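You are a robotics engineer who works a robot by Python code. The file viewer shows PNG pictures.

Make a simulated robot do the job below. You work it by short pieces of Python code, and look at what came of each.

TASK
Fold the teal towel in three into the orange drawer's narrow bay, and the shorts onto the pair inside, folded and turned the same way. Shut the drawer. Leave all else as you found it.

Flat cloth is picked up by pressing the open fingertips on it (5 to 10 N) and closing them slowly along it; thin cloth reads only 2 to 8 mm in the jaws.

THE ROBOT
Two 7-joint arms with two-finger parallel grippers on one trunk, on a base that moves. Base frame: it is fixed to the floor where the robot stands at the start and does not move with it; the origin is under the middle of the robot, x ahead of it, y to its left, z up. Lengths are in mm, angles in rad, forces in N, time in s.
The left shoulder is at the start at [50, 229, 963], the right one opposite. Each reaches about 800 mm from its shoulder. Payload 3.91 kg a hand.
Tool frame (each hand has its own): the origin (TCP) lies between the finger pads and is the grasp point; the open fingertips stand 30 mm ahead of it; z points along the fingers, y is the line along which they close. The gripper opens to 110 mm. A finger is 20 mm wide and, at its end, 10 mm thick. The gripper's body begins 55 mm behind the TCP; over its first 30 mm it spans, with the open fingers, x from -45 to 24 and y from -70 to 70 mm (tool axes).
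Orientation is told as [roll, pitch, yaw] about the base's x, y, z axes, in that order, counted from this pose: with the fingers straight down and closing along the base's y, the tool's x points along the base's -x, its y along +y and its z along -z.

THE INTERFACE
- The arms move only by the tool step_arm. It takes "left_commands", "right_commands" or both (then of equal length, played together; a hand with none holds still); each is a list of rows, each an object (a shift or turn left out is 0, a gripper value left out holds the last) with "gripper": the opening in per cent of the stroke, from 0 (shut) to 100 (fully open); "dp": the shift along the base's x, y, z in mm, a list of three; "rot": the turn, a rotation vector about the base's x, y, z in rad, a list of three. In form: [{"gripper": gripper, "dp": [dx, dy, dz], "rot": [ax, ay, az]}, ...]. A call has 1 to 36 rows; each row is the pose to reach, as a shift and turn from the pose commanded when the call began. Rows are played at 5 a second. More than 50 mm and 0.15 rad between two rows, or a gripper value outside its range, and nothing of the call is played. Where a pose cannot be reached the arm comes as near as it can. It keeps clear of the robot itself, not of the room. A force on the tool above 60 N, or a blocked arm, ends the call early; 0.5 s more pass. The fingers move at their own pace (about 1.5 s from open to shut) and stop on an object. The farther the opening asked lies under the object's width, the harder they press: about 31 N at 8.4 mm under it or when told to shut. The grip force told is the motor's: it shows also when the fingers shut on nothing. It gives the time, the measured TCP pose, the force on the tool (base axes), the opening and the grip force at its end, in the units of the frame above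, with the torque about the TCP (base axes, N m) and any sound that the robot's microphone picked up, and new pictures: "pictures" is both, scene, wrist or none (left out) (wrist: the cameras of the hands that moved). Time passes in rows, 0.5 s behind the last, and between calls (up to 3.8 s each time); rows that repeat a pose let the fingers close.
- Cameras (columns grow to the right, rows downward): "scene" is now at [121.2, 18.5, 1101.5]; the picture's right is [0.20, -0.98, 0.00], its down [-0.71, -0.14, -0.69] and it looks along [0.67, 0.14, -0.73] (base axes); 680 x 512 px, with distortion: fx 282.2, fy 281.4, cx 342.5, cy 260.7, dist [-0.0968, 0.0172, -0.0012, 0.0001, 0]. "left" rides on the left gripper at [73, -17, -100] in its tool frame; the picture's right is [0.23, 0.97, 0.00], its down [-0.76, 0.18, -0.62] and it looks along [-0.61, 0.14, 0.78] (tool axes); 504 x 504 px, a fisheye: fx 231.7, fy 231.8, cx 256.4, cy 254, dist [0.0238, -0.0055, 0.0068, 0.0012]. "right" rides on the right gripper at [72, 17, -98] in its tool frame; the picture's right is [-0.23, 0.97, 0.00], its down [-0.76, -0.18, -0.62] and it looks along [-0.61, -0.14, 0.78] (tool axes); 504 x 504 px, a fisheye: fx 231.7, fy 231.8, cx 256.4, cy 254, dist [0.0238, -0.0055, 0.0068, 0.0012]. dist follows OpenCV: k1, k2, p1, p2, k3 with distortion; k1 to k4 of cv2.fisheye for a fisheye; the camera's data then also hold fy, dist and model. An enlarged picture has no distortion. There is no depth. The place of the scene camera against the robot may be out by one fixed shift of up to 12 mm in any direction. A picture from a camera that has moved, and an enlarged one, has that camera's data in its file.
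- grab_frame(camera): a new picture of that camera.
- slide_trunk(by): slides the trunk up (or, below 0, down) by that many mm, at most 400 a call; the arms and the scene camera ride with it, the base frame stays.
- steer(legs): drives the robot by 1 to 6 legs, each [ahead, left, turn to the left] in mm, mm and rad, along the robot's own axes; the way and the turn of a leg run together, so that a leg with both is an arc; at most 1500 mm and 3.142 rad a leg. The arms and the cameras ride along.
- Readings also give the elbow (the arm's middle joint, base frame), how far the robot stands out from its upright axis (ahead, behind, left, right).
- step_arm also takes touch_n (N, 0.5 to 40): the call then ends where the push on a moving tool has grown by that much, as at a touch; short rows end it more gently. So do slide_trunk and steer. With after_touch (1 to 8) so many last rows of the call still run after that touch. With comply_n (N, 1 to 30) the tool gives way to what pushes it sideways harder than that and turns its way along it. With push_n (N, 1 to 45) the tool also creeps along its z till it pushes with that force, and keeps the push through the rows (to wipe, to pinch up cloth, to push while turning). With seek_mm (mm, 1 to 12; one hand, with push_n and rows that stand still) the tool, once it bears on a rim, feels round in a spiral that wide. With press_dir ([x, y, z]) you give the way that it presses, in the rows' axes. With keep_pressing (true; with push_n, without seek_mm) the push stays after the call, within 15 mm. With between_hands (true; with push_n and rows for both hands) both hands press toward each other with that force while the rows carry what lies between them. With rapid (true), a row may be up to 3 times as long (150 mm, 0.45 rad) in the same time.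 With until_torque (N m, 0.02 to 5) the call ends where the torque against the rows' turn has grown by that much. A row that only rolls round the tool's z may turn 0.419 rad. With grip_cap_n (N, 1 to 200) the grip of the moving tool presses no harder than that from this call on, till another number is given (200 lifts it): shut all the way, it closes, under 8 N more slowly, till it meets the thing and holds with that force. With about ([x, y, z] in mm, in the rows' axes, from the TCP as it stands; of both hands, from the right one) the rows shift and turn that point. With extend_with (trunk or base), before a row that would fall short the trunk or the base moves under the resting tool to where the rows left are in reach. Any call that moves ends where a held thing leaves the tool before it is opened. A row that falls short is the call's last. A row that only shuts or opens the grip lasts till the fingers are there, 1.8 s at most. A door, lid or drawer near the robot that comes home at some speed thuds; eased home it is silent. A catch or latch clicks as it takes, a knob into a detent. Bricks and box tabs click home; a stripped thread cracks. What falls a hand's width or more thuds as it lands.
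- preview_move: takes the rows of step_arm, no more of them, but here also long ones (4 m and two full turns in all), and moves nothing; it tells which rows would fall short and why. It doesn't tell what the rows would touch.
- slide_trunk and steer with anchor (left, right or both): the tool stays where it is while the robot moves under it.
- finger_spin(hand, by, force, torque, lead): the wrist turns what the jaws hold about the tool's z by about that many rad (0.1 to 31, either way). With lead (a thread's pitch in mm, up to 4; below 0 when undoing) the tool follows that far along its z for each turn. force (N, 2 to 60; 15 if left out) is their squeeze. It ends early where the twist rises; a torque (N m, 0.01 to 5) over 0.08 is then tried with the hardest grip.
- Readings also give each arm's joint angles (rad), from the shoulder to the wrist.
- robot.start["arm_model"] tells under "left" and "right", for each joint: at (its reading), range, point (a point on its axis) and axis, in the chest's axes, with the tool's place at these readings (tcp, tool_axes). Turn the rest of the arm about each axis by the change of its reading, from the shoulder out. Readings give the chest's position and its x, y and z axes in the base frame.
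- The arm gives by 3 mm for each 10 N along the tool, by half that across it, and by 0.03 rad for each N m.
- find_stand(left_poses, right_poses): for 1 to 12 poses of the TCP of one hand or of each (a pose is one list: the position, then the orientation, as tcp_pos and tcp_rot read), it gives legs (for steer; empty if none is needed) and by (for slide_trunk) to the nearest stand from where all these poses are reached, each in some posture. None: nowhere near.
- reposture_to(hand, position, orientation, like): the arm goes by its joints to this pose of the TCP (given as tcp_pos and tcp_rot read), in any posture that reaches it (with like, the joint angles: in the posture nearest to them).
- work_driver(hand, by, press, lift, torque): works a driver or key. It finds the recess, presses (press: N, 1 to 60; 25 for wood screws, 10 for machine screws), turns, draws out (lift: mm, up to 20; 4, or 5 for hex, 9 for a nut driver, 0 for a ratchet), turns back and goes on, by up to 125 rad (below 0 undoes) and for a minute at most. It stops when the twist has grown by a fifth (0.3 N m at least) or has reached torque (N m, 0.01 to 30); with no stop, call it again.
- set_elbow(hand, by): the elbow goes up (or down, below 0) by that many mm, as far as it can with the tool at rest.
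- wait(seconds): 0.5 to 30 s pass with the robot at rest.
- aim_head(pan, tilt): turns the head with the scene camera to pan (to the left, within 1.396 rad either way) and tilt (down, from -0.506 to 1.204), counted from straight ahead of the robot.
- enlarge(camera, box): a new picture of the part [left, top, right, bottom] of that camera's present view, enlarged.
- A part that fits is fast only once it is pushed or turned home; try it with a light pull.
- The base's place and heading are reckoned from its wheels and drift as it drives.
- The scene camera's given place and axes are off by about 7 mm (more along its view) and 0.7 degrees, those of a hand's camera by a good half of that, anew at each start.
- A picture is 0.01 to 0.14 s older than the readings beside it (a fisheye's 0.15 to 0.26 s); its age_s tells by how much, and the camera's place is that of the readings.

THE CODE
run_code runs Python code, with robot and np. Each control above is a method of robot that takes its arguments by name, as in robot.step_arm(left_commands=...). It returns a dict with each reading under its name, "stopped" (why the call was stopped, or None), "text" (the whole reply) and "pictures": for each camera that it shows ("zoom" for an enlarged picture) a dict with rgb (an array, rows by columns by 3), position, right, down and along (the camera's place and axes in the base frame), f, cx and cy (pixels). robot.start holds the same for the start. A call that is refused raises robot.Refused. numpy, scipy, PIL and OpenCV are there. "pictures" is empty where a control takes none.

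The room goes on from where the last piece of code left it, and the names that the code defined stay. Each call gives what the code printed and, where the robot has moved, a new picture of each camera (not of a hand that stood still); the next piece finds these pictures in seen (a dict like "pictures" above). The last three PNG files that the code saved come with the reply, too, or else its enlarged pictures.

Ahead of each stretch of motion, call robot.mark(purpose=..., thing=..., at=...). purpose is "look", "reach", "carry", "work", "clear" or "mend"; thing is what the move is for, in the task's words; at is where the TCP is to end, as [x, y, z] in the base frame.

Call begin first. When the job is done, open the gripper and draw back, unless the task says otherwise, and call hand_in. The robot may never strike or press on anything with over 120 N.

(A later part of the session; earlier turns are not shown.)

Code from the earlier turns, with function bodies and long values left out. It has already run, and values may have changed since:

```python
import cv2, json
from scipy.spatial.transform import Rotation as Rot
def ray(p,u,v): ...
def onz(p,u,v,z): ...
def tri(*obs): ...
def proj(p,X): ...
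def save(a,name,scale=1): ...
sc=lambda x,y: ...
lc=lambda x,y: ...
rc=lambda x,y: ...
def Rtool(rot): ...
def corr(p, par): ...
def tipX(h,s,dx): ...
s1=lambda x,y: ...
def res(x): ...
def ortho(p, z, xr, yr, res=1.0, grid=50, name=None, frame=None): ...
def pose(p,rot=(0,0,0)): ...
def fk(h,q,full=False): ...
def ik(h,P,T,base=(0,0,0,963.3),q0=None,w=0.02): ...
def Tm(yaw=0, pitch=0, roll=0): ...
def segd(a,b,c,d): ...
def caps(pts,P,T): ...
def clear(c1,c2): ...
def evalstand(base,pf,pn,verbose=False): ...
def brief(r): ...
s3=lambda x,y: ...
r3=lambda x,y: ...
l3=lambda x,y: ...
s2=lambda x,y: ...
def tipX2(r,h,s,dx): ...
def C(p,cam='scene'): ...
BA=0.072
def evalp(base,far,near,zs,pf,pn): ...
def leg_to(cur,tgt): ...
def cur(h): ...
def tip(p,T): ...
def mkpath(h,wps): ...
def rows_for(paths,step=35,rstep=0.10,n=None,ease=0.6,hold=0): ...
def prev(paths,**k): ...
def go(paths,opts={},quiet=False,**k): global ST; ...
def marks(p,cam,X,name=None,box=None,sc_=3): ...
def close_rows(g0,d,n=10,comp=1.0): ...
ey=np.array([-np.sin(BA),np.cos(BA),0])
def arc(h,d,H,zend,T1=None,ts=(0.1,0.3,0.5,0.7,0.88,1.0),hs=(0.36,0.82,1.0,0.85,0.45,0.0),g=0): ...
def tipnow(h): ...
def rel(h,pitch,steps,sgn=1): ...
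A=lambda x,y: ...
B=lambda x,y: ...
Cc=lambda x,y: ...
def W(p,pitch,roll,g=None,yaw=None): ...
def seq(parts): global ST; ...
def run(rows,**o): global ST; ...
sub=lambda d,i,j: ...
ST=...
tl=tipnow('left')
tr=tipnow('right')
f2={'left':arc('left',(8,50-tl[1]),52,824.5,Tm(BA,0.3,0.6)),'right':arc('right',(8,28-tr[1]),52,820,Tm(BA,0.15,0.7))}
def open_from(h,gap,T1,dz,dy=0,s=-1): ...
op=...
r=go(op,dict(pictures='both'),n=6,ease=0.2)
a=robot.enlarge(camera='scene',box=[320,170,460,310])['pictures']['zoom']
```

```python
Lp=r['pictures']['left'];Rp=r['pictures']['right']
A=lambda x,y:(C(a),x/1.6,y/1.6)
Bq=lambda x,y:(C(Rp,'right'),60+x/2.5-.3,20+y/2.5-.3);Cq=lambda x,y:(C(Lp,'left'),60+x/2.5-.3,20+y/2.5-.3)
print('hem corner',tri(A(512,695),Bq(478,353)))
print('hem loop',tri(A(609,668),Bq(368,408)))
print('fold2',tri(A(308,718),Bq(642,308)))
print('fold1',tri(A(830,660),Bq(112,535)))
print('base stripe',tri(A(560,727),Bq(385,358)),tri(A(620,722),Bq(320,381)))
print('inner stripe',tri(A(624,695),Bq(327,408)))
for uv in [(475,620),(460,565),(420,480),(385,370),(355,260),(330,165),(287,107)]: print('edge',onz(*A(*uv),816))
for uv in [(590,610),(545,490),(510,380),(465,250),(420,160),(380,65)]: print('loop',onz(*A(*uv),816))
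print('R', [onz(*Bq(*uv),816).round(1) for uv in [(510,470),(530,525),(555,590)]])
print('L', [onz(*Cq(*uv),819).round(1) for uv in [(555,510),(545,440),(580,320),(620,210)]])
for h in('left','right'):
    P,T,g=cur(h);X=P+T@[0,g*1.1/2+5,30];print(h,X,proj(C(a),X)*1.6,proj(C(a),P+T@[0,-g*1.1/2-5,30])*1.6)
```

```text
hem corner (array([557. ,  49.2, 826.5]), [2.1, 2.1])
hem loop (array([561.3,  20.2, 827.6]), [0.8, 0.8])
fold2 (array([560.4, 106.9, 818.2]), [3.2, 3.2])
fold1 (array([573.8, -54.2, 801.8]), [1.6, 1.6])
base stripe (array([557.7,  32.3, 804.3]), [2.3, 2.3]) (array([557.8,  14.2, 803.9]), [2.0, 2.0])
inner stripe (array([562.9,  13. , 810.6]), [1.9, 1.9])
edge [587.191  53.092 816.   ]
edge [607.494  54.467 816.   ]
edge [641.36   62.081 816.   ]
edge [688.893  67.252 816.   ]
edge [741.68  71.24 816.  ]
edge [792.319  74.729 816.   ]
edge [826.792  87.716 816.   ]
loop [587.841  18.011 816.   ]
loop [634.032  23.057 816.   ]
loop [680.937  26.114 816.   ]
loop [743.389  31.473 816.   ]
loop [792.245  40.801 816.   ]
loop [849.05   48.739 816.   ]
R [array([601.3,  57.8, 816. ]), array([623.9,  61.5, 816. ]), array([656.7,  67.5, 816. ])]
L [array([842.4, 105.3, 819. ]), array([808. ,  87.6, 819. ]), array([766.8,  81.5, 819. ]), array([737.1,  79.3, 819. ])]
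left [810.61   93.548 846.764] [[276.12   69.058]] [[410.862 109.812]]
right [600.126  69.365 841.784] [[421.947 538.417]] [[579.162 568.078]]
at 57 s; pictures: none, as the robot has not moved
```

```python
def Wc(p,pitch,roll,gap,s=1):
    T=Tm(BA,pitch,roll);return (np.array(p,float)-T@np.array([10,s*(gap/2+10),30]),T,gap/1.1)
for h in('left','right'):
    P,T,g=cur(h);print(P+T@[10,g*1.1/2+10,30])
gp=40
stroke={'left':[Wc((802,82,834),.3,.1,44),Wc((801,76,823),.3,-.12,gp),Wc((801,75,815.8),.3,-.2,gp),Wc((804,44,815.6),.3,-.2,gp),Wc((806,12,816),.3,-.2,gp),Wc((806,0,826),.3,-.2,gp),Wc((800,-8,872),.3,-.2,gp)],
        'right':[Wc((590,56,831),.1,.1,44),Wc((590,49,821),.1,-.12,gp),Wc((590,48,813.3),.1,-.2,gp),Wc((593,17,813.1),.1,-.2,gp),Wc((595,-14,813.5),.1,-.2,gp),Wc((595,-26,824),.1,-.2,gp),Wc((588,-34,870),.1,-.2,gp)]}
rows=seq([(sub(stroke,0,3),dict(n=8,ease=0.8)),(sub(stroke,3,7),dict(n=14,ease=0.7))])
print(robot.preview_move(**rows)['text'])
robot.mark(purpose='work',thing='teal towel',at=stroke['left'][-1][0].round().tolist())
r=run(rows,pictures='both')
a=robot.enlarge(camera='scene',box=[320,170,460,310])['pictures']['zoom'];save(a['rgb'],'a.png',1.6)
ortho(C(r['pictures']['left'],'left'),812,(500,950),(-150,250),0.6,name='b.png')
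ortho(C(r['pictures']['right'],'right'),812,(500,950),(-150,250),0.6,name='c.png');
```

```text
[800.714  98.72  846.2  ]
[589.868  73.623 843.07 ]
every row is in reach
22 rows
stopped: None
  t 61.6
  left_tcp_pos [802.5, -30.6, 908.8]
  left_tcp_rot [-0.211, -0.286, 0.138]
  left_contact_force [0.3, -0.1, -0.3]
  left_finger_gap 40.6
  left_grip_force 0.0
  left_joint angles [1.429, 0.188, -1.375, 1.117, -2.009, 1.4, -1.773]
  left_elbow [633.2, 279.1, 1064.1]
  right_tcp_pos [595.9, -56.6, 906.4]
  right_tcp_rot [-0.195, -0.103, 0.091]
  right_contact_force [0.3, -0.2, 0.1]
  right_finger_gap 40.8
  right_grip_force 0.1
  right_joint angles [1.595, 0.394, -1.635, 1.838, -1.754, 1.623, -2.124]
  right_elbow [418.9, -278.9, 1109.1]
  robot x, y, heading [204.9, 149.7, -0.347]
  chest position [207.4, 147.5, 1103.4]
  > left joints allow a turn about the tool's z of: [1.222, -5.061]
  > right joints allow a turn about the tool's z of: [5.236, -0.873]
at 62 s; pictures: scene, right, left, a.png, b.png, c.png
```

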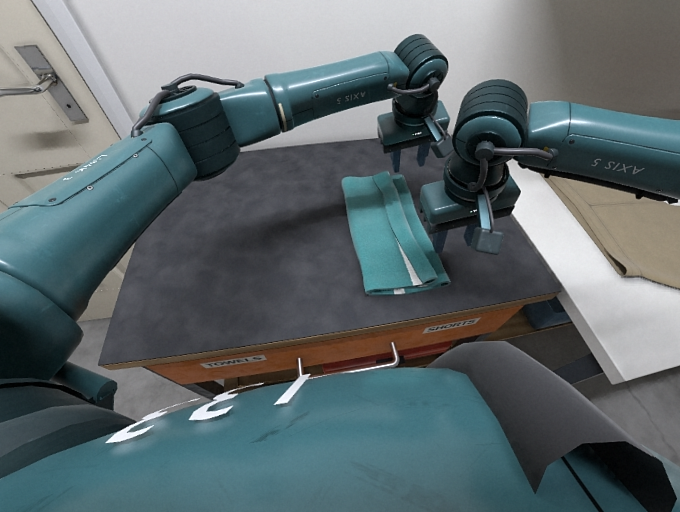

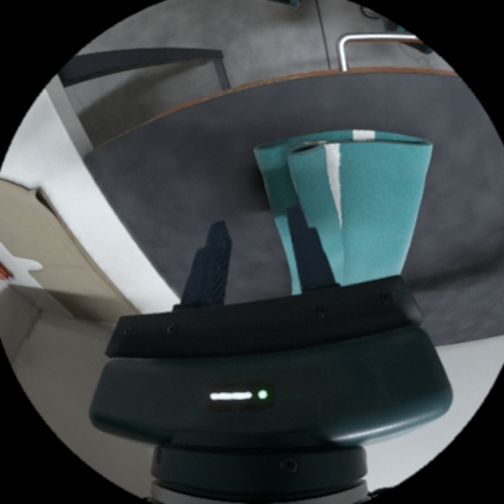

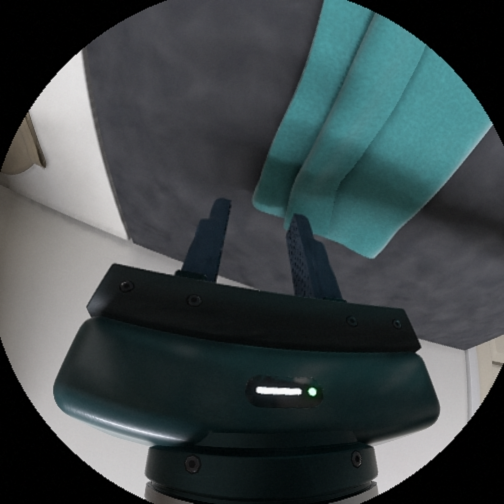

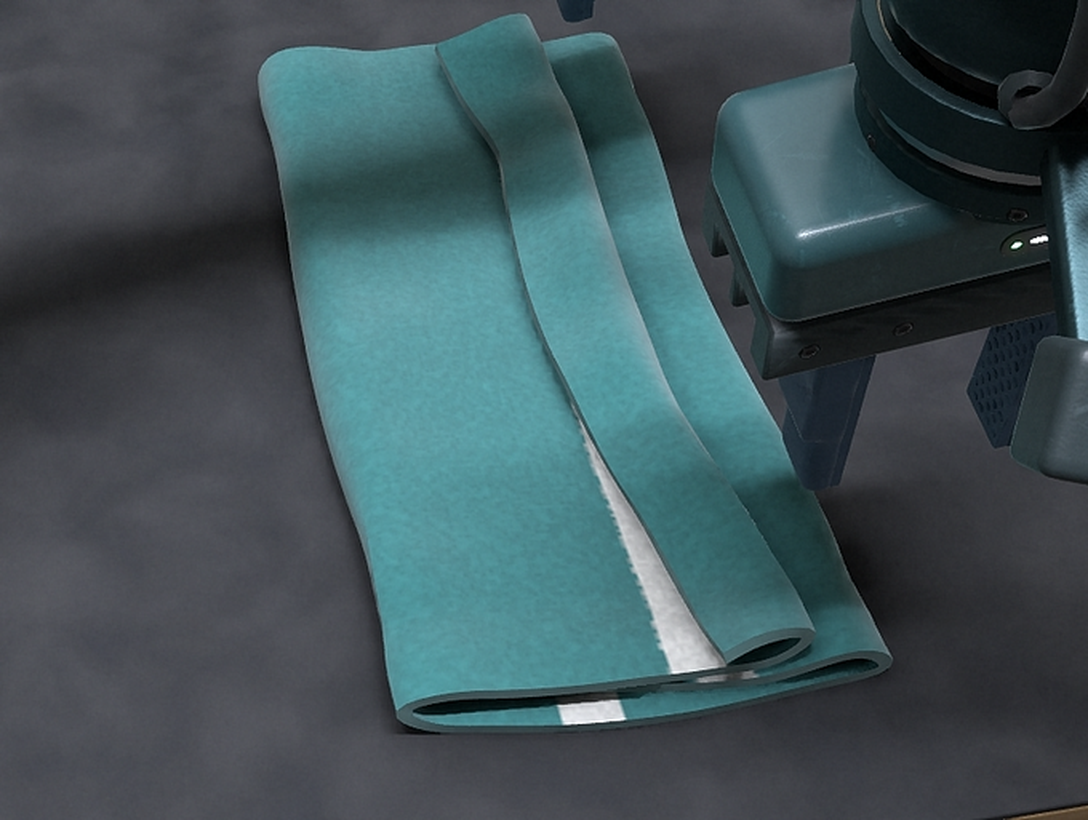

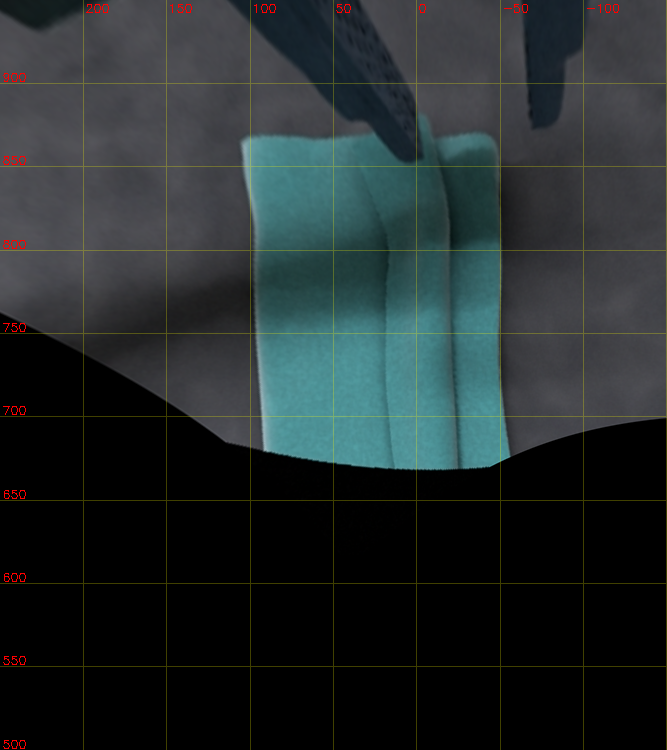

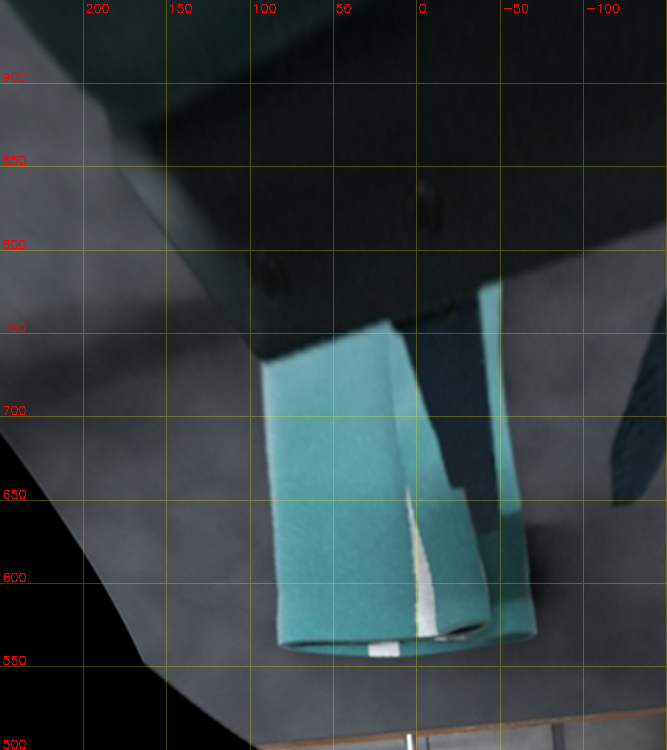

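```python
print(ST['t'],ST['left_tcp_pos'],ST['right_tcp_pos'])
za=robot.enlarge(camera='scene',box=[330,165,465,300])['pictures']['zoom']
zb=robot.enlarge(camera='right',box=[235,110,445,320])['pictures']['zoom']
zc=robot.enlarge(camera='left',box=[235,40,465,270])['pictures']['zoom']
ortho(C(za),816,(540,900),(-110,130),0.4,grid=20,name='a.png')
ortho(C(zb,'right'),816,(540,780),(-110,130),0.3,grid=20,name='b.png')
ortho(C(zc,'left'),818,(680,920),(-110,130),0.3,grid=20,name='c.png');
```

```text
61.6 [802.5, -30.6, 908.8] [595.9, -56.6, 906.4]
at 62 s; pictures: a.png, b.png, c.png
```

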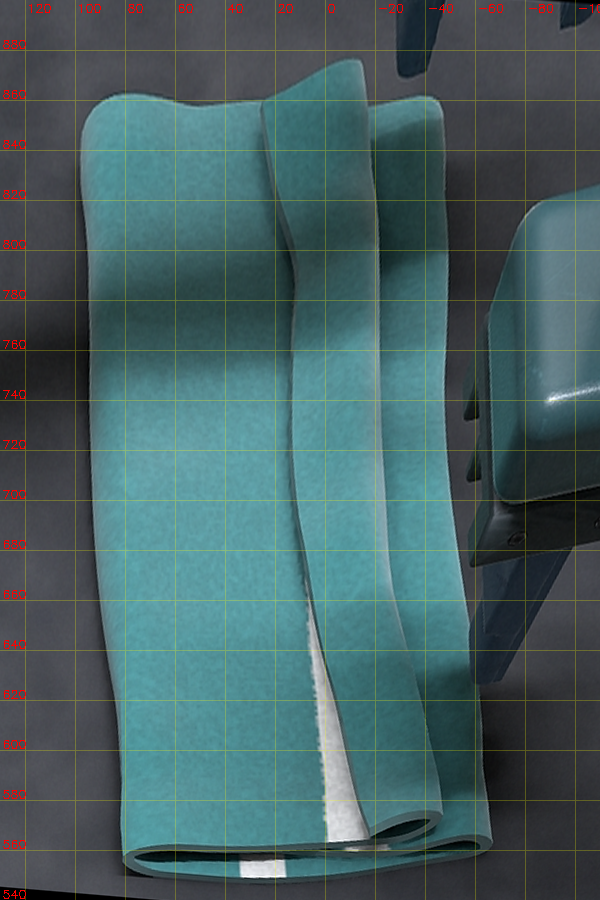

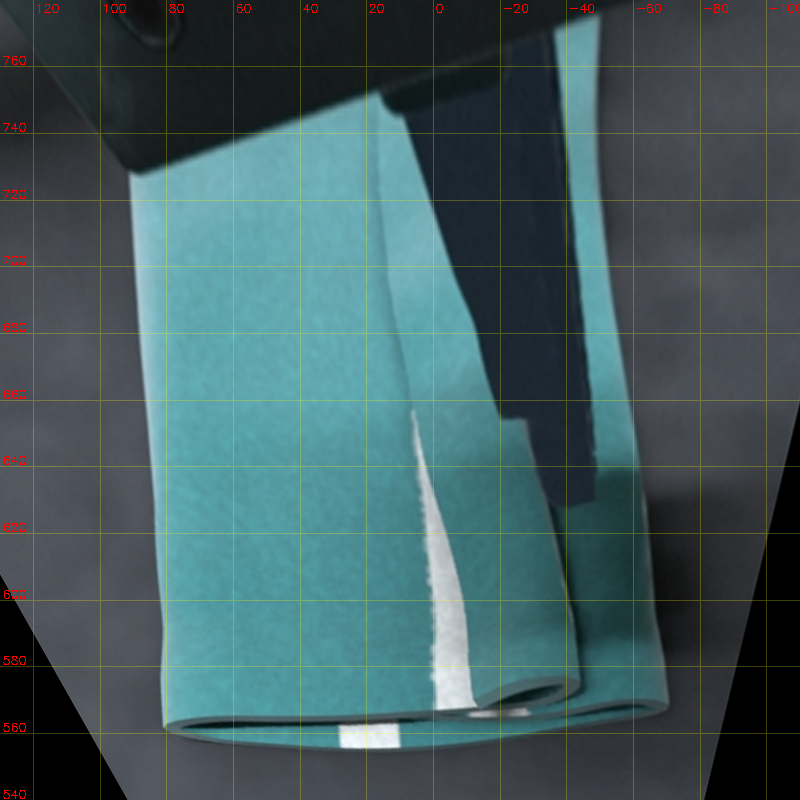

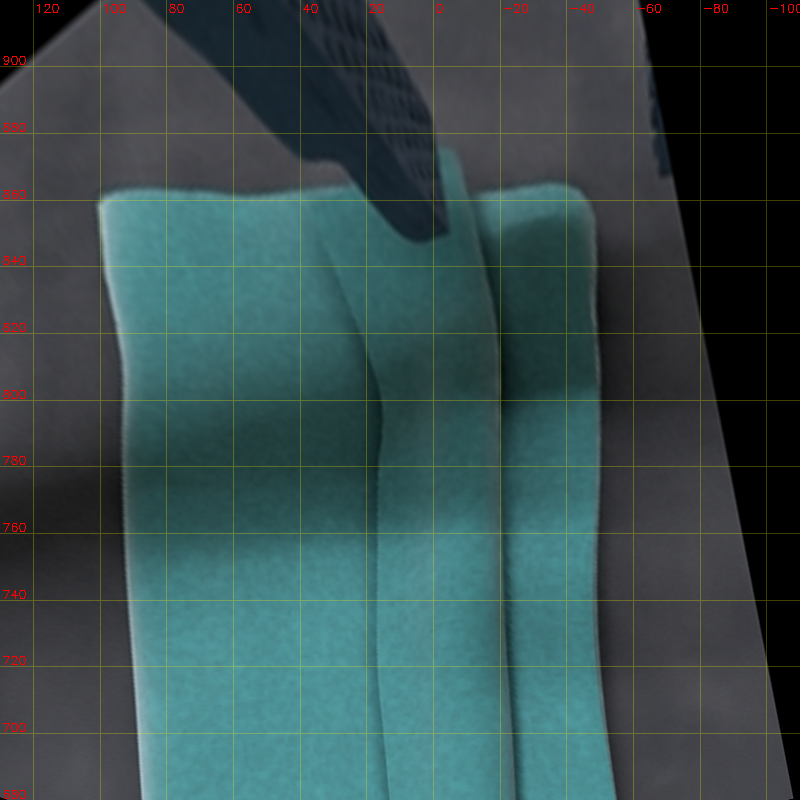

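```python
def spread_pose(x,y_tr,z,gap,pitch,dz=3.0):
    # y_tr: inner face of the holding finger; z: its lowest corner
    return Wc((x-10,y_tr+10,z),pitch,-dz/(gap+10),gap)
st0={'left':[spread_pose(812,26,840,20,.3),spread_pose(813,31,815,18,.3)],'right':[spread_pose(608,2,838,20,.1),spread_pose(611,8,812.5,18,.1)]}
robot.mark(purpose='mend',thing='teal towel',at=st0['left'][-1][0].round().tolist())
r=go(st0,dict(pictures='wrist'),n=8,ease=0.9)
save(r['pictures']['left']['rgb'][100:330,140:400],'a.png',3.5)
save(r['pictures']['right']['rgb'][100:330,140:400],'b.png',3.5)
```

```text
8 rows
stopped: None
  t 63.7
  left_tcp_pos [804.5, 25.1, 848.7]
  left_tcp_rot [-0.106, -0.3, 0.103]
  left_contact_force [0.1, -1.3, 1.6]
  left_finger_gap 17.4
  left_grip_force 0.3
  left_joint angles [1.353, 0.312, -1.452, 1.229, -2.056, 1.381, -1.773]
  left_elbow [634.9, 317.9, 1040.0]
  right_tcp_pos [609.3, 2.9, 845.8]
  right_tcp_rot [-0.11, -0.096, 0.08]
  right_contact_force [-0.4, -0.8, 2.3]
  right_finger_gap 17.4
  right_grip_force 0.0
  right_joint angles [1.47, 0.237, -1.677, 1.702, -1.822, 1.504, -2.075]
  right_elbow [445.0, -238.9, 1071.0]
  robot x, y, heading [204.9, 149.6, -0.347]
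  chest position [207.1, 147.4, 1103.5]
  > left joints allow a turn about the tool's z of: [1.222, -5.061]
  > right joints allow a turn about the tool's z of: [5.236, -0.873]
at 64 s; pictures: scene, right, left, a.png, b.png
```

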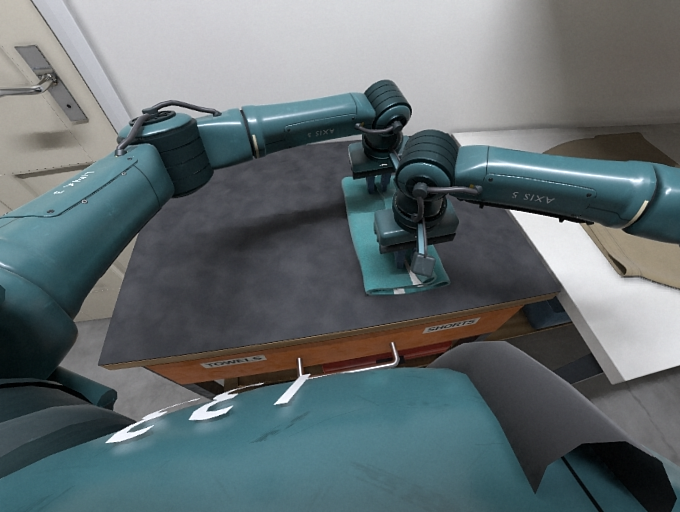

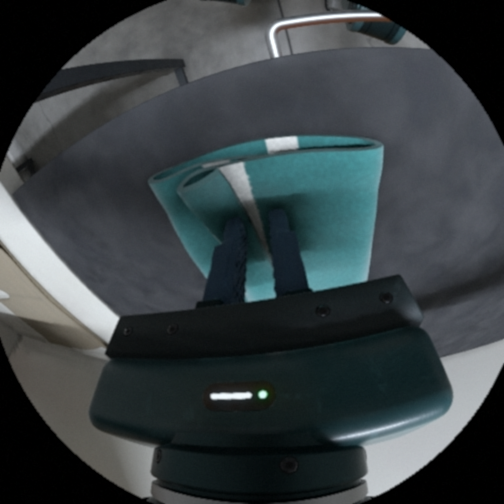

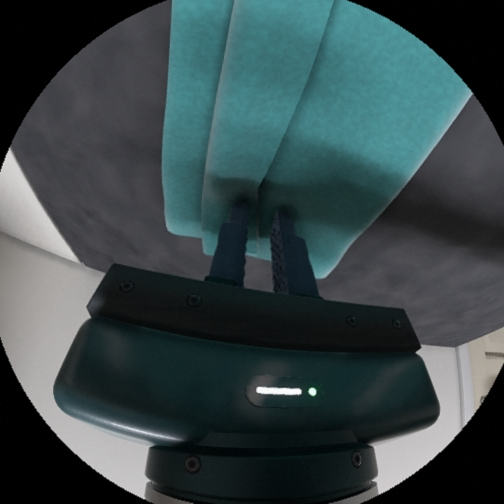

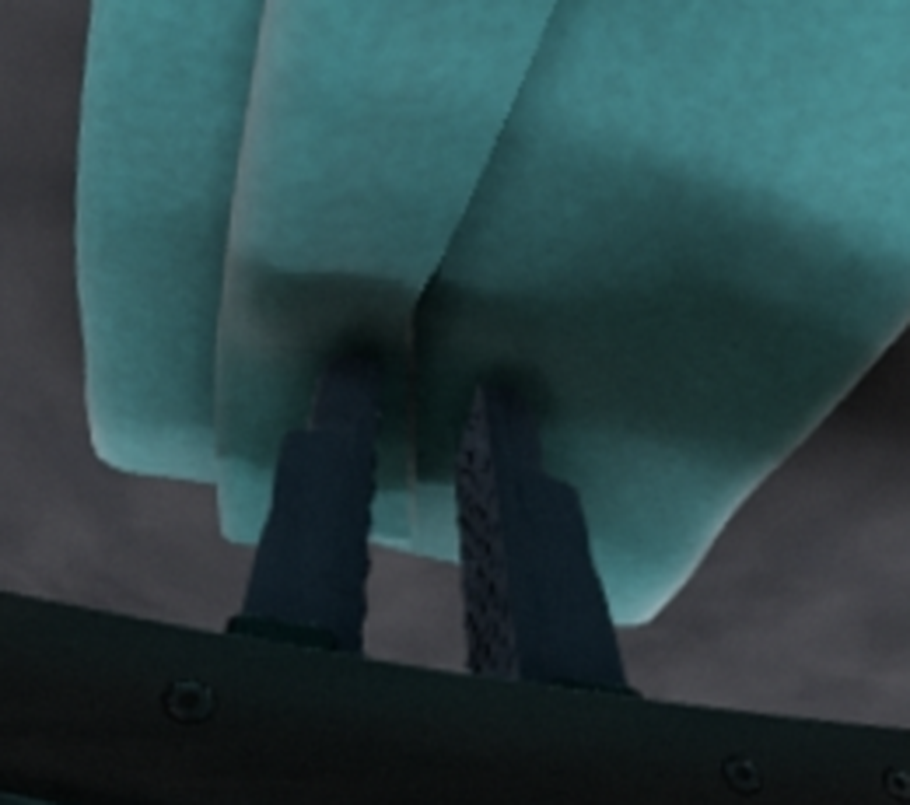

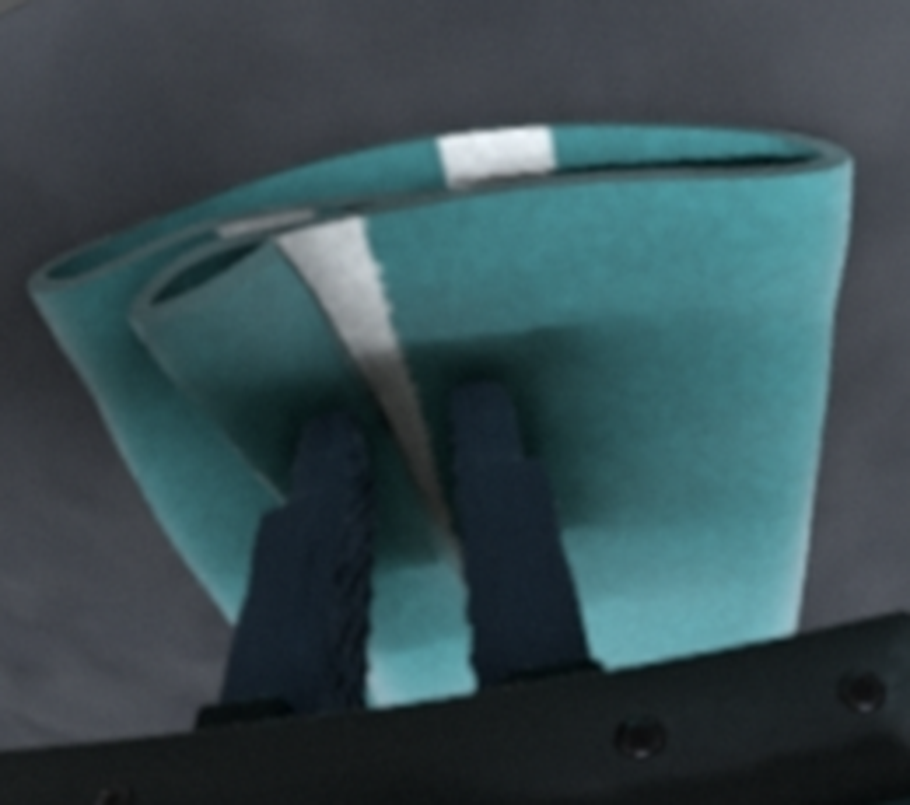

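```python
def spread_rows(x,y0,y1,g0,g1,pitch,n=12,still=2):
    Pa,Ta,_=spread_pose(x,y0,0,g0,pitch);rows=[dict(dp=[0,0,0],gripper=round(g0/1.1,1))]*still
    for i in range(1,n+1):
        f=i/n;dz=3.0 if f<0.7 else 3.0*(1-(f-0.7)/0.3*0.7)
        P,T,g=spread_pose(x+3*f*0,y0+(y1-y0)*f,0,g0+(g1-g0)*f,pitch,dz)
        rows.append(dict(dp=(P-Pa).round(2).tolist(),rot=Rot.from_matrix(T@Ta.T).as_rotvec().round(4).tolist(),gripper=round(g,1)))
    return rows
rl=spread_rows(813,31,45,18,90,.3);rr=spread_rows(611,8,26,18,94,.1)
robot.mark(purpose='mend',thing='teal towel',at=[806,0,845])
r=run(dict(left_commands=rl,right_commands=rr),push_n=5,pictures='both')
save(r['pictures']['left']['rgb'][20:330,60:460],'b.png',2.5)
save(r['pictures']['right']['rgb'][20:330,60:460],'c.png',2.5)
a=robot.enlarge(camera='scene',box=[330,170,470,310])['pictures']['zoom'];save(a['rgb'],'a.png',1.6)
```

```text
14 rows
stopped: None
  t 67.2
  left_tcp_pos [808.6, 1.8, 844.4]
  left_tcp_rot [-0.002, -0.302, 0.072]
  left_contact_force [-0.1, 1.9, 4.0]
  left_finger_gap 89.7
  left_grip_force 0.0
  left_joint angles [1.379, 0.157, -1.489, 1.021, -2.051, 1.429, -1.836]
  left_elbow [627.0, 271.0, 1046.0]
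  right_tcp_pos [612.1, -19.1, 841.0]
  right_tcp_rot [-0.007, -0.102, 0.077]
  right_contact_force [0.4, 0.3, 3.5]
  right_finger_gap 93.6
  right_grip_force 0.0
  right_joint angles [1.438, 0.349, -1.646, 1.723, -1.801, 1.419, -2.168]
  right_elbow [424.9, -266.8, 1062.8]
  robot x, y, heading [204.9, 149.7, -0.347]
  chest position [206.9, 147.7, 1103.4]
  > left joints allow a turn about the tool's z of: [1.222, -5.061]
  > right joints allow a turn about the tool's z of: [5.411, -0.873]
at 67 s; pictures: scene, right, left, b.png, c.png, a.png
```

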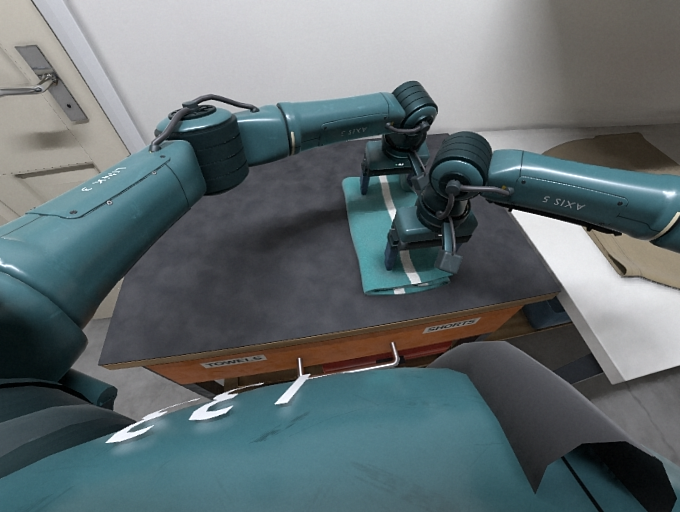

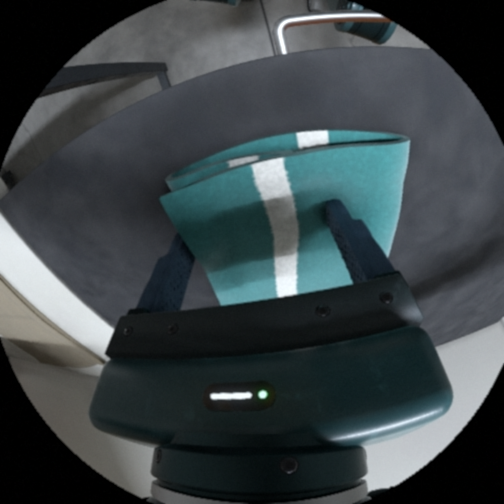

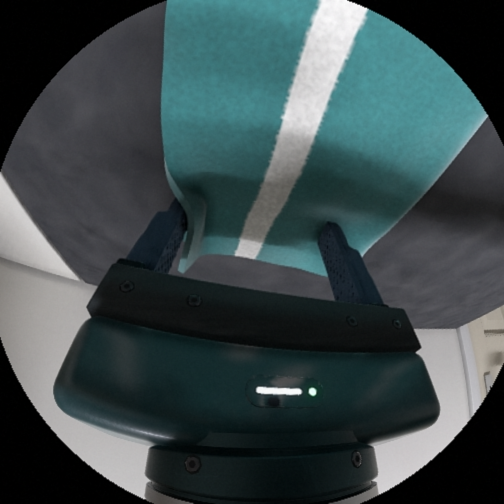

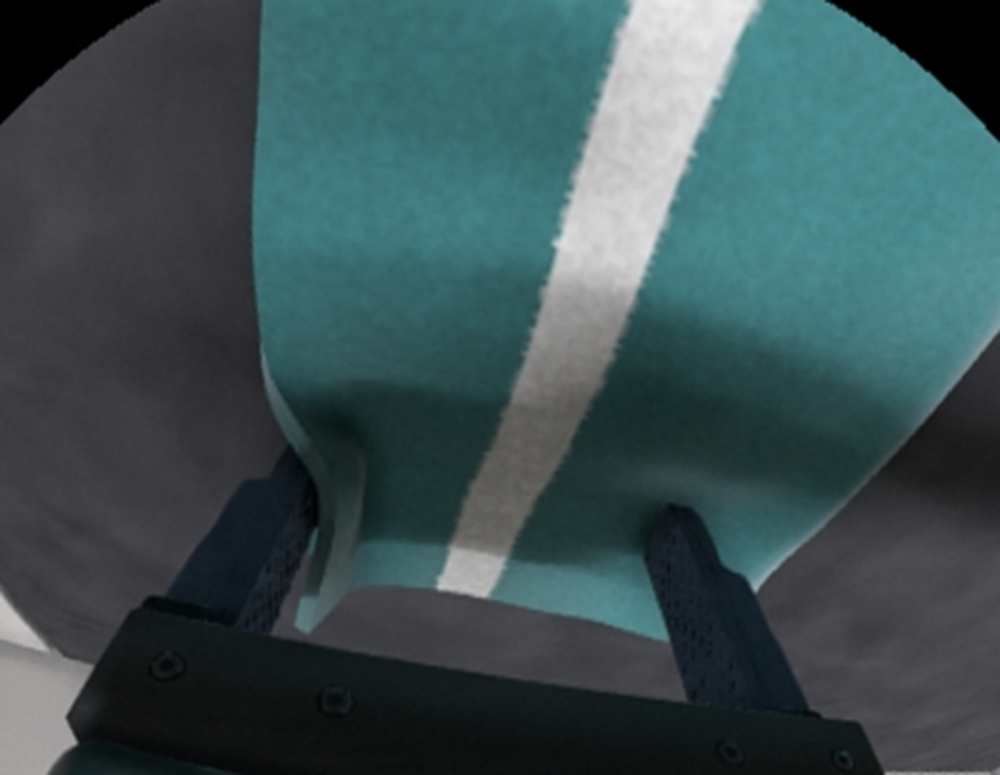

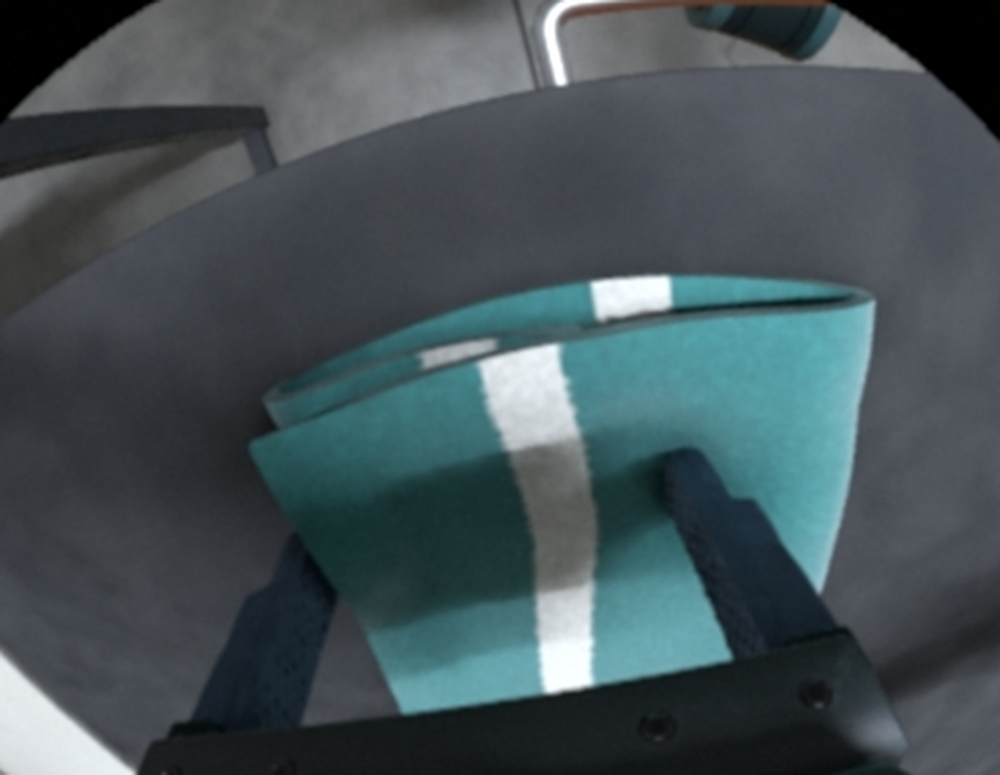

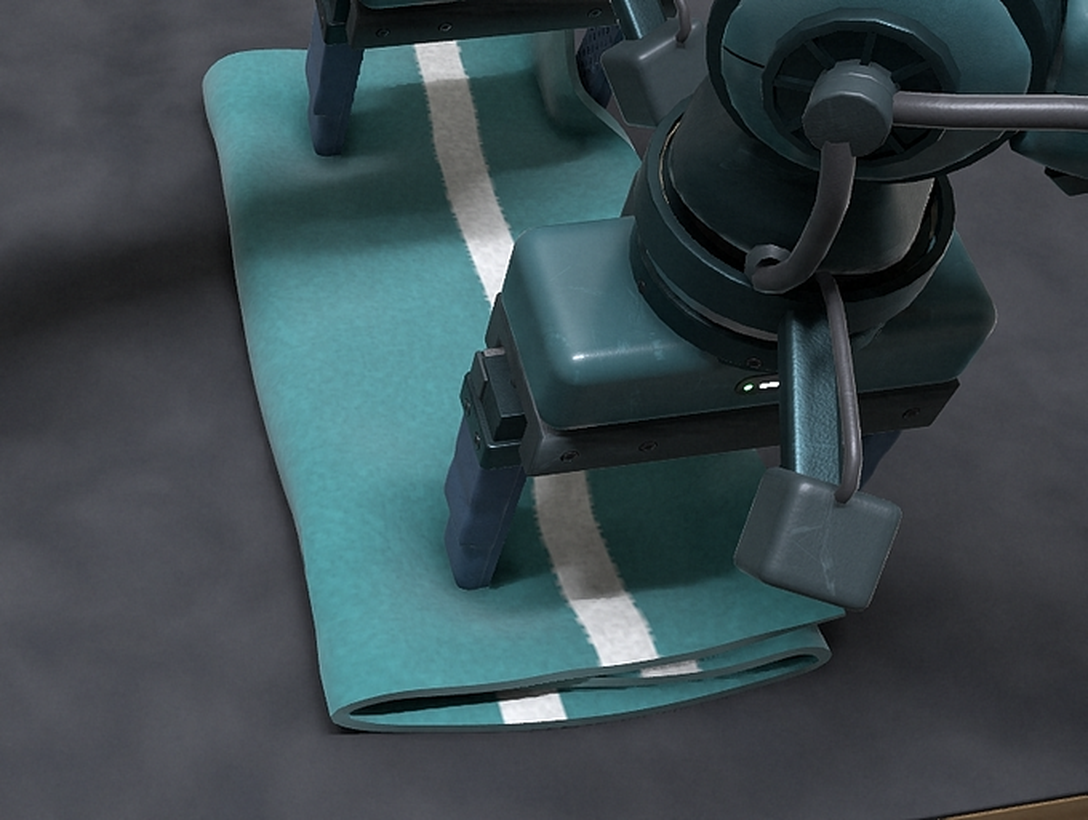

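```python
def Tz(pitch,spin,yaw=None,roll=0):
    yaw=BA if yaw is None else yaw
    return Rot.from_euler('z',yaw).as_matrix()@Rot.from_euler('x',roll).as_matrix()@Rot.from_euler('y',-pitch).as_matrix()@Rot.from_euler('z',spin).as_matrix()@np.diag([-1,1,-1.])
def Wz(p,pitch,spin,g=None,yaw=None,roll=0):
    T=Tz(pitch,spin,yaw,roll);return (tip(p,T),T,g)
def basenow():
    c=ST['chest position'];return (c[0],c[1],ST['robot x, y, heading'][2],c[2])
def check(rows,every=2,base=None):
    base=base or basenow();q={h:ST[h+'_joint angles'] for h in('left','right')};n=len(next(iter(rows.values())))
    for i in list(range(0,n-1,every))+[n-1]:
        cp={};s=''
        for h in('left','right'):
            P,T,_=cur(h)
            if h+'_commands' in rows:
                row=rows[h+'_commands'][i];P=P+row.get('dp',[0,0,0]);T=Rot.from_rotvec(row.get('rot',[0,0,0])).as_matrix()@T
            q[h],e,er,p_=ik(h,P,T,base,q[h]);cp[h]=caps(p_,P,T);s+=f' {h[0]} {P.round()} e={e} el={p_[3].round()}'
        print(i,s,'clear',round(clear(cp['left'],cp['right'])))
PL,TL_,_=cur('left');PR,TR_,_=cur('right')
p1={'left':[(PL+[0,-10,0.5],TL_,100),(PL+[-2,-16,10],TL_,100),(PL+[-8,-16,45],TL_,100)],
    'right':[(PR+[0,-4,0.5],TR_,93),(PR+[0,-8,10],TR_,93),(PR+[-8,-25,45],TR_,85)]}
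p2={'left':[Wz((760,15,890),.27,0.5,85),Wz((670,22,900),.2,1.15,70),Wz((585,12,875),.12,np.pi/2,65)],
    'right':[Wz((585,-150,885),.2,-.5,70),Wz((575,-235,900),.4,-1.1,50),Wz((575,-260,905),.55,-np.pi/2,35,yaw=-0.15)]}
rows=seq([(sub(p1,0,1),dict(n=3,ease=0)),({h:p1[h][1:]+p2[h] for h in p1},dict(n=22,ease=0.5))])
check(rows,3);print(robot.preview_move(**rows)['text'])
```

```text
0  l [809.  -2. 845.] e=0.0 el=[ 627.  267. 1046.] r [612. -20. 841.] e=0.0 el=[ 424. -267. 1063.] clear 26
3  l [806. -14. 861.] e=0.0 el=[ 625.  256. 1055.] r [612. -30. 857.] e=0.0 el=[ 420. -275. 1071.] clear 23
6  l [791. -10. 901.] e=0.0 el=[ 630.  267. 1071.] r [597. -68. 897.] e=0.0 el=[ 391. -309. 1090.] clear 35
9  l [763.  10. 916.] e=0.0 el=[ 636.  296. 1068.] r [ 583. -132.  911.] e=0.0 el=[ 338. -349. 1094.] clear 72
12  l [723.  18. 924.] e=0.0 el=[ 637.  308. 1059.] r [ 572. -187.  921.] e=0.0 el=[ 283. -376. 1093.] clear 104
15  l [675.  21. 929.] e=0.0 el=[ 635.  311. 1045.] r [ 564. -230.  927.] e=0.0 el=[ 236. -389. 1091.] clear 129
18  l [635.  20. 926.] e=0.0 el=[ 631.  305. 1031.] r [ 561. -247.  929.] e=0.0 el=[ 215. -393. 1089.] clear 108
21  l [603.  16. 915.] e=0.0 el=[ 625.  297. 1014.] r [ 560. -256.  930.] e=0.0 el=[ 204. -394. 1087.] clear 87
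24  l [581.  12. 905.] e=0.0 el=[ 620.  290. 1001.] r [ 560. -258.  931.] e=0.0 el=[ 201. -394. 1085.] clear 72
every row is in reach
at 67 s; pictures: scene
```

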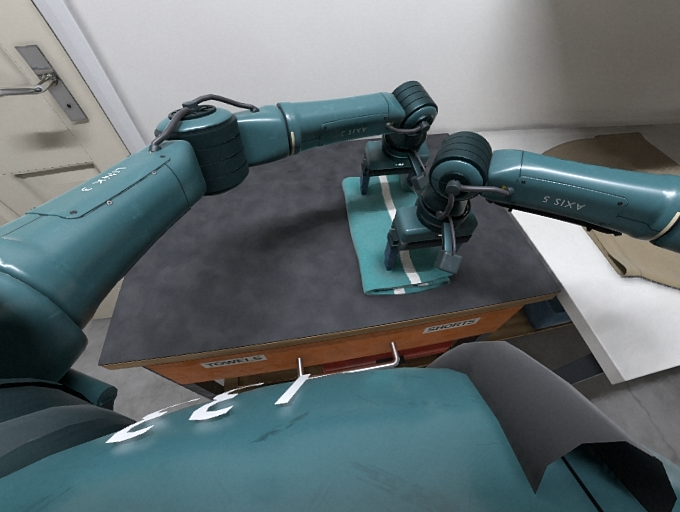

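```python
robot.mark(purpose='reach',thing='teal towel',at=p2['left'][-1][0].round().tolist())
r=run(rows,pictures='both')
ortho(C(r['pictures']['scene']),812,(480,920),(-130,190),0.5,grid=20,name='a.png')
ortho(C(r['pictures']['left'],'left'),812,(480,920),(-130,190),0.5,grid=20,name='b.png')
ortho(C(r['pictures']['right'],'right'),812,(480,920),(-130,190),0.5,grid=20,name='c.png');
```

```text
25 rows
stopped: None
  t 72.7
  left_tcp_pos [581.3, 10.0, 903.9]
  left_tcp_rot [-0.122, -0.002, 1.64]
  left_contact_force [0.2, 0.1, -0.1]
  left_finger_gap 70.7
  left_grip_force 0.0
  left_joint angles [1.389, 0.243, -1.421, 1.815, -1.833, 1.763, 0.374]
  left_elbow [634.2, 296.0, 1051.9]
  right_tcp_pos [560.4, -258.6, 928.7]
  right_tcp_rot [0.548, 0.007, -1.719]
  right_contact_force [-0.1, -0.3, 0.1]
  right_finger_gap 38.5
  right_grip_force 0.2
  right_joint angles [1.374, 1.204, -1.393, 2.142, -2.012, 1.201, -0.77]
  right_elbow [201.0, -394.0, 1082.9]
  robot x, y, heading [204.9, 149.7, -0.347]
  chest position [207.2, 147.4, 1104.4]
  > left joints allow a turn about the tool's z of: [3.316, -2.618]
  > right joints allow a turn about the tool's z of: [3.84, -2.269]
at 73 s; pictures: scene, right, left, a.png, b.png, c.png
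```

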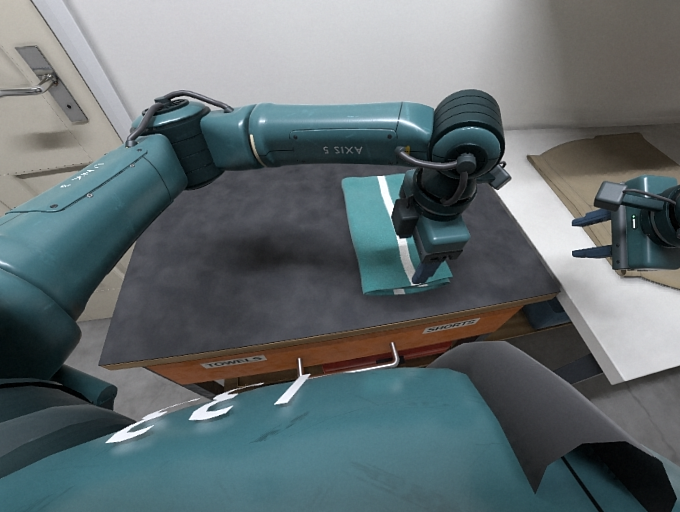

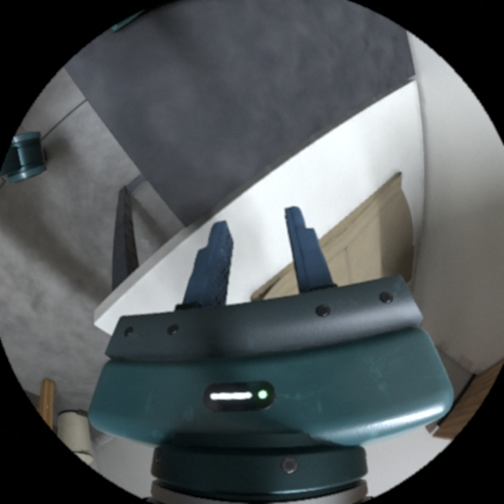

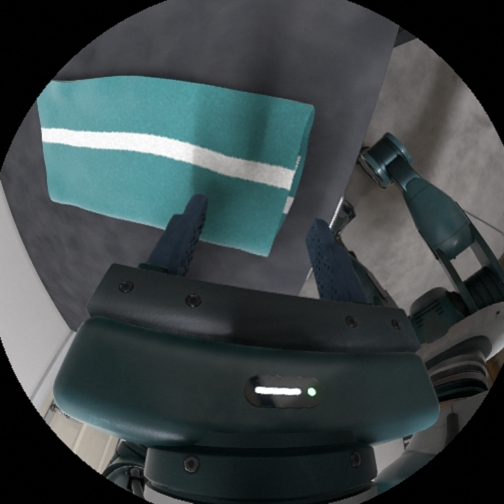

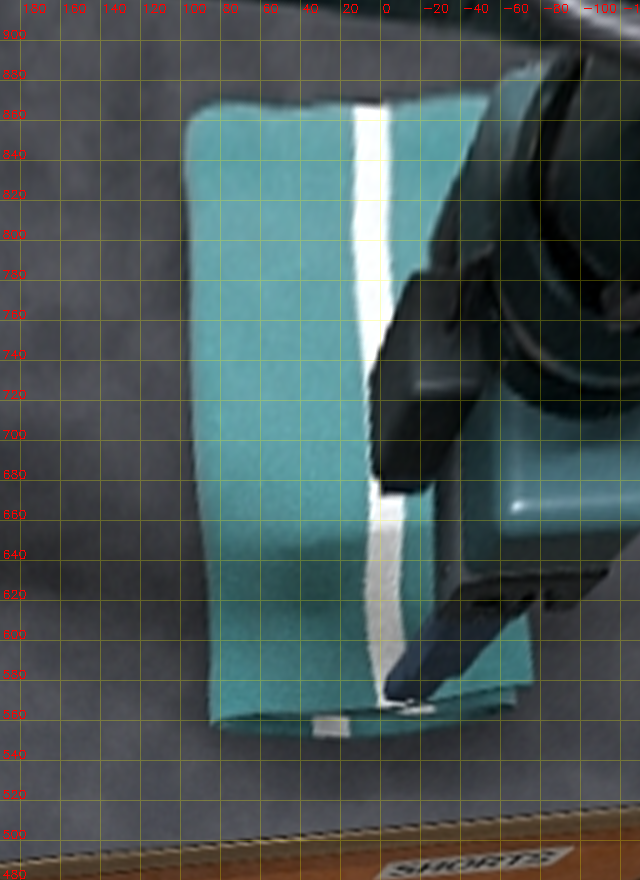

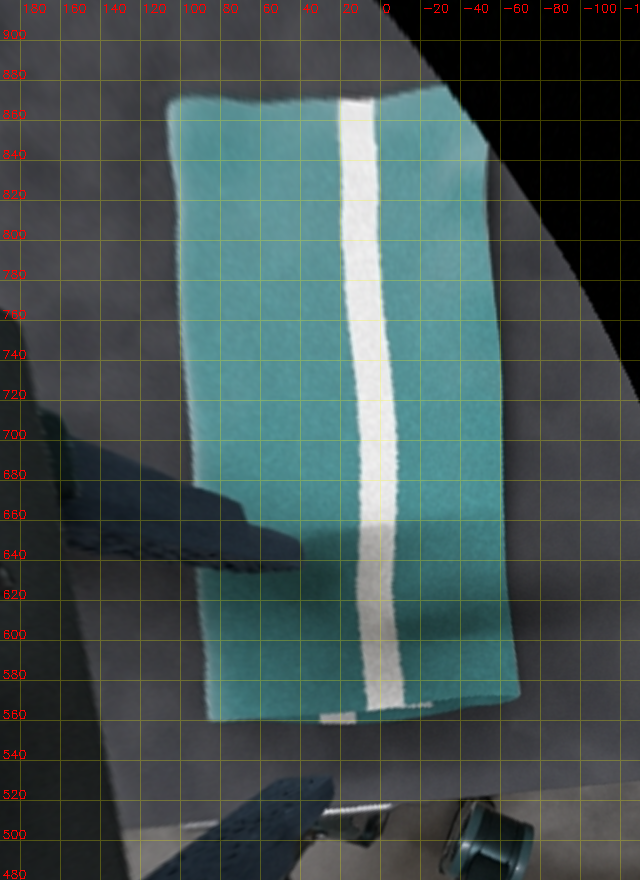

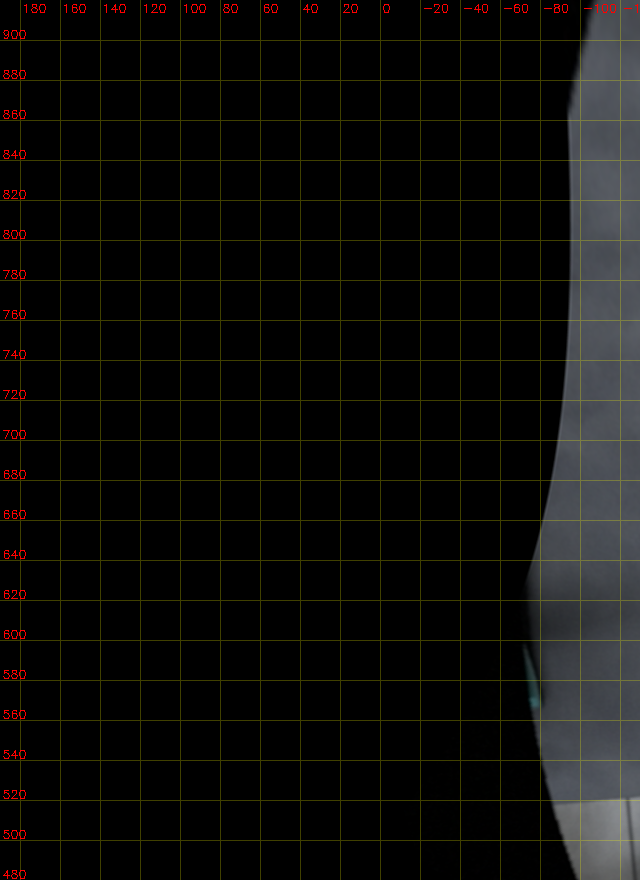

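```python
Lp=r['pictures']['left'];CLp=C(Lp,'left')
bx,by,ba,bz=basenow()
def sag(p,yr,xr=(-300,400),zr=(0,1200),res=1.5,grid=50):
    xs=np.arange(xr[0],xr[1],res);zs=np.arange(zr[1],zr[0],-res);Z,X=np.meshgrid(zs,xs,indexing='ij')
    c,s=np.cos(ba),np.sin(ba);P=np.stack([bx+c*X.ravel()-s*yr,by+s*X.ravel()+c*yr,Z.ravel()],1)
    uv=proj(p,P).astype(np.float32);im=cv2.remap(p['rgb'],uv[:,0].reshape(X.shape),uv[:,1].reshape(X.shape),cv2.INTER_CUBIC)
    im=(255*(im/255.)**.6).astype(np.uint8)
    for gx in range(xr[0],xr[1],grid):
        cv2.line(im,(int((gx-xr[0])/res),0),(int((gx-xr[0])/res),im.shape[0]),(160,160,0),1);cv2.putText(im,str(gx),(int((gx-xr[0])/res),12),0,.33,(255,0,0),1)
    for gz in range(zr[0],zr[1],100):
        cv2.line(im,(0,int((zr[1]-gz)/res)),(im.shape[1],int((zr[1]-gz)/res)),(160,160,0),1);cv2.putText(im,str(gz),(0,int((zr[1]-gz)/res)),0,.4,(255,0,0),1)
    return im
save(np.hstack([sag(CLp,-145),sag(CLp,-60)]),'a.png',1.3)
z=robot.enlarge(camera='left',box=[250,90,350,270])['pictures']['zoom'];save(z['rgb'],'b.png',1.5)
ortho(C(z,'left'),804,(520,640),(-80,100),0.2,grid=10,name='c.png');
```

```text
at 73 s; pictures: a.png, b.png, c.png
```

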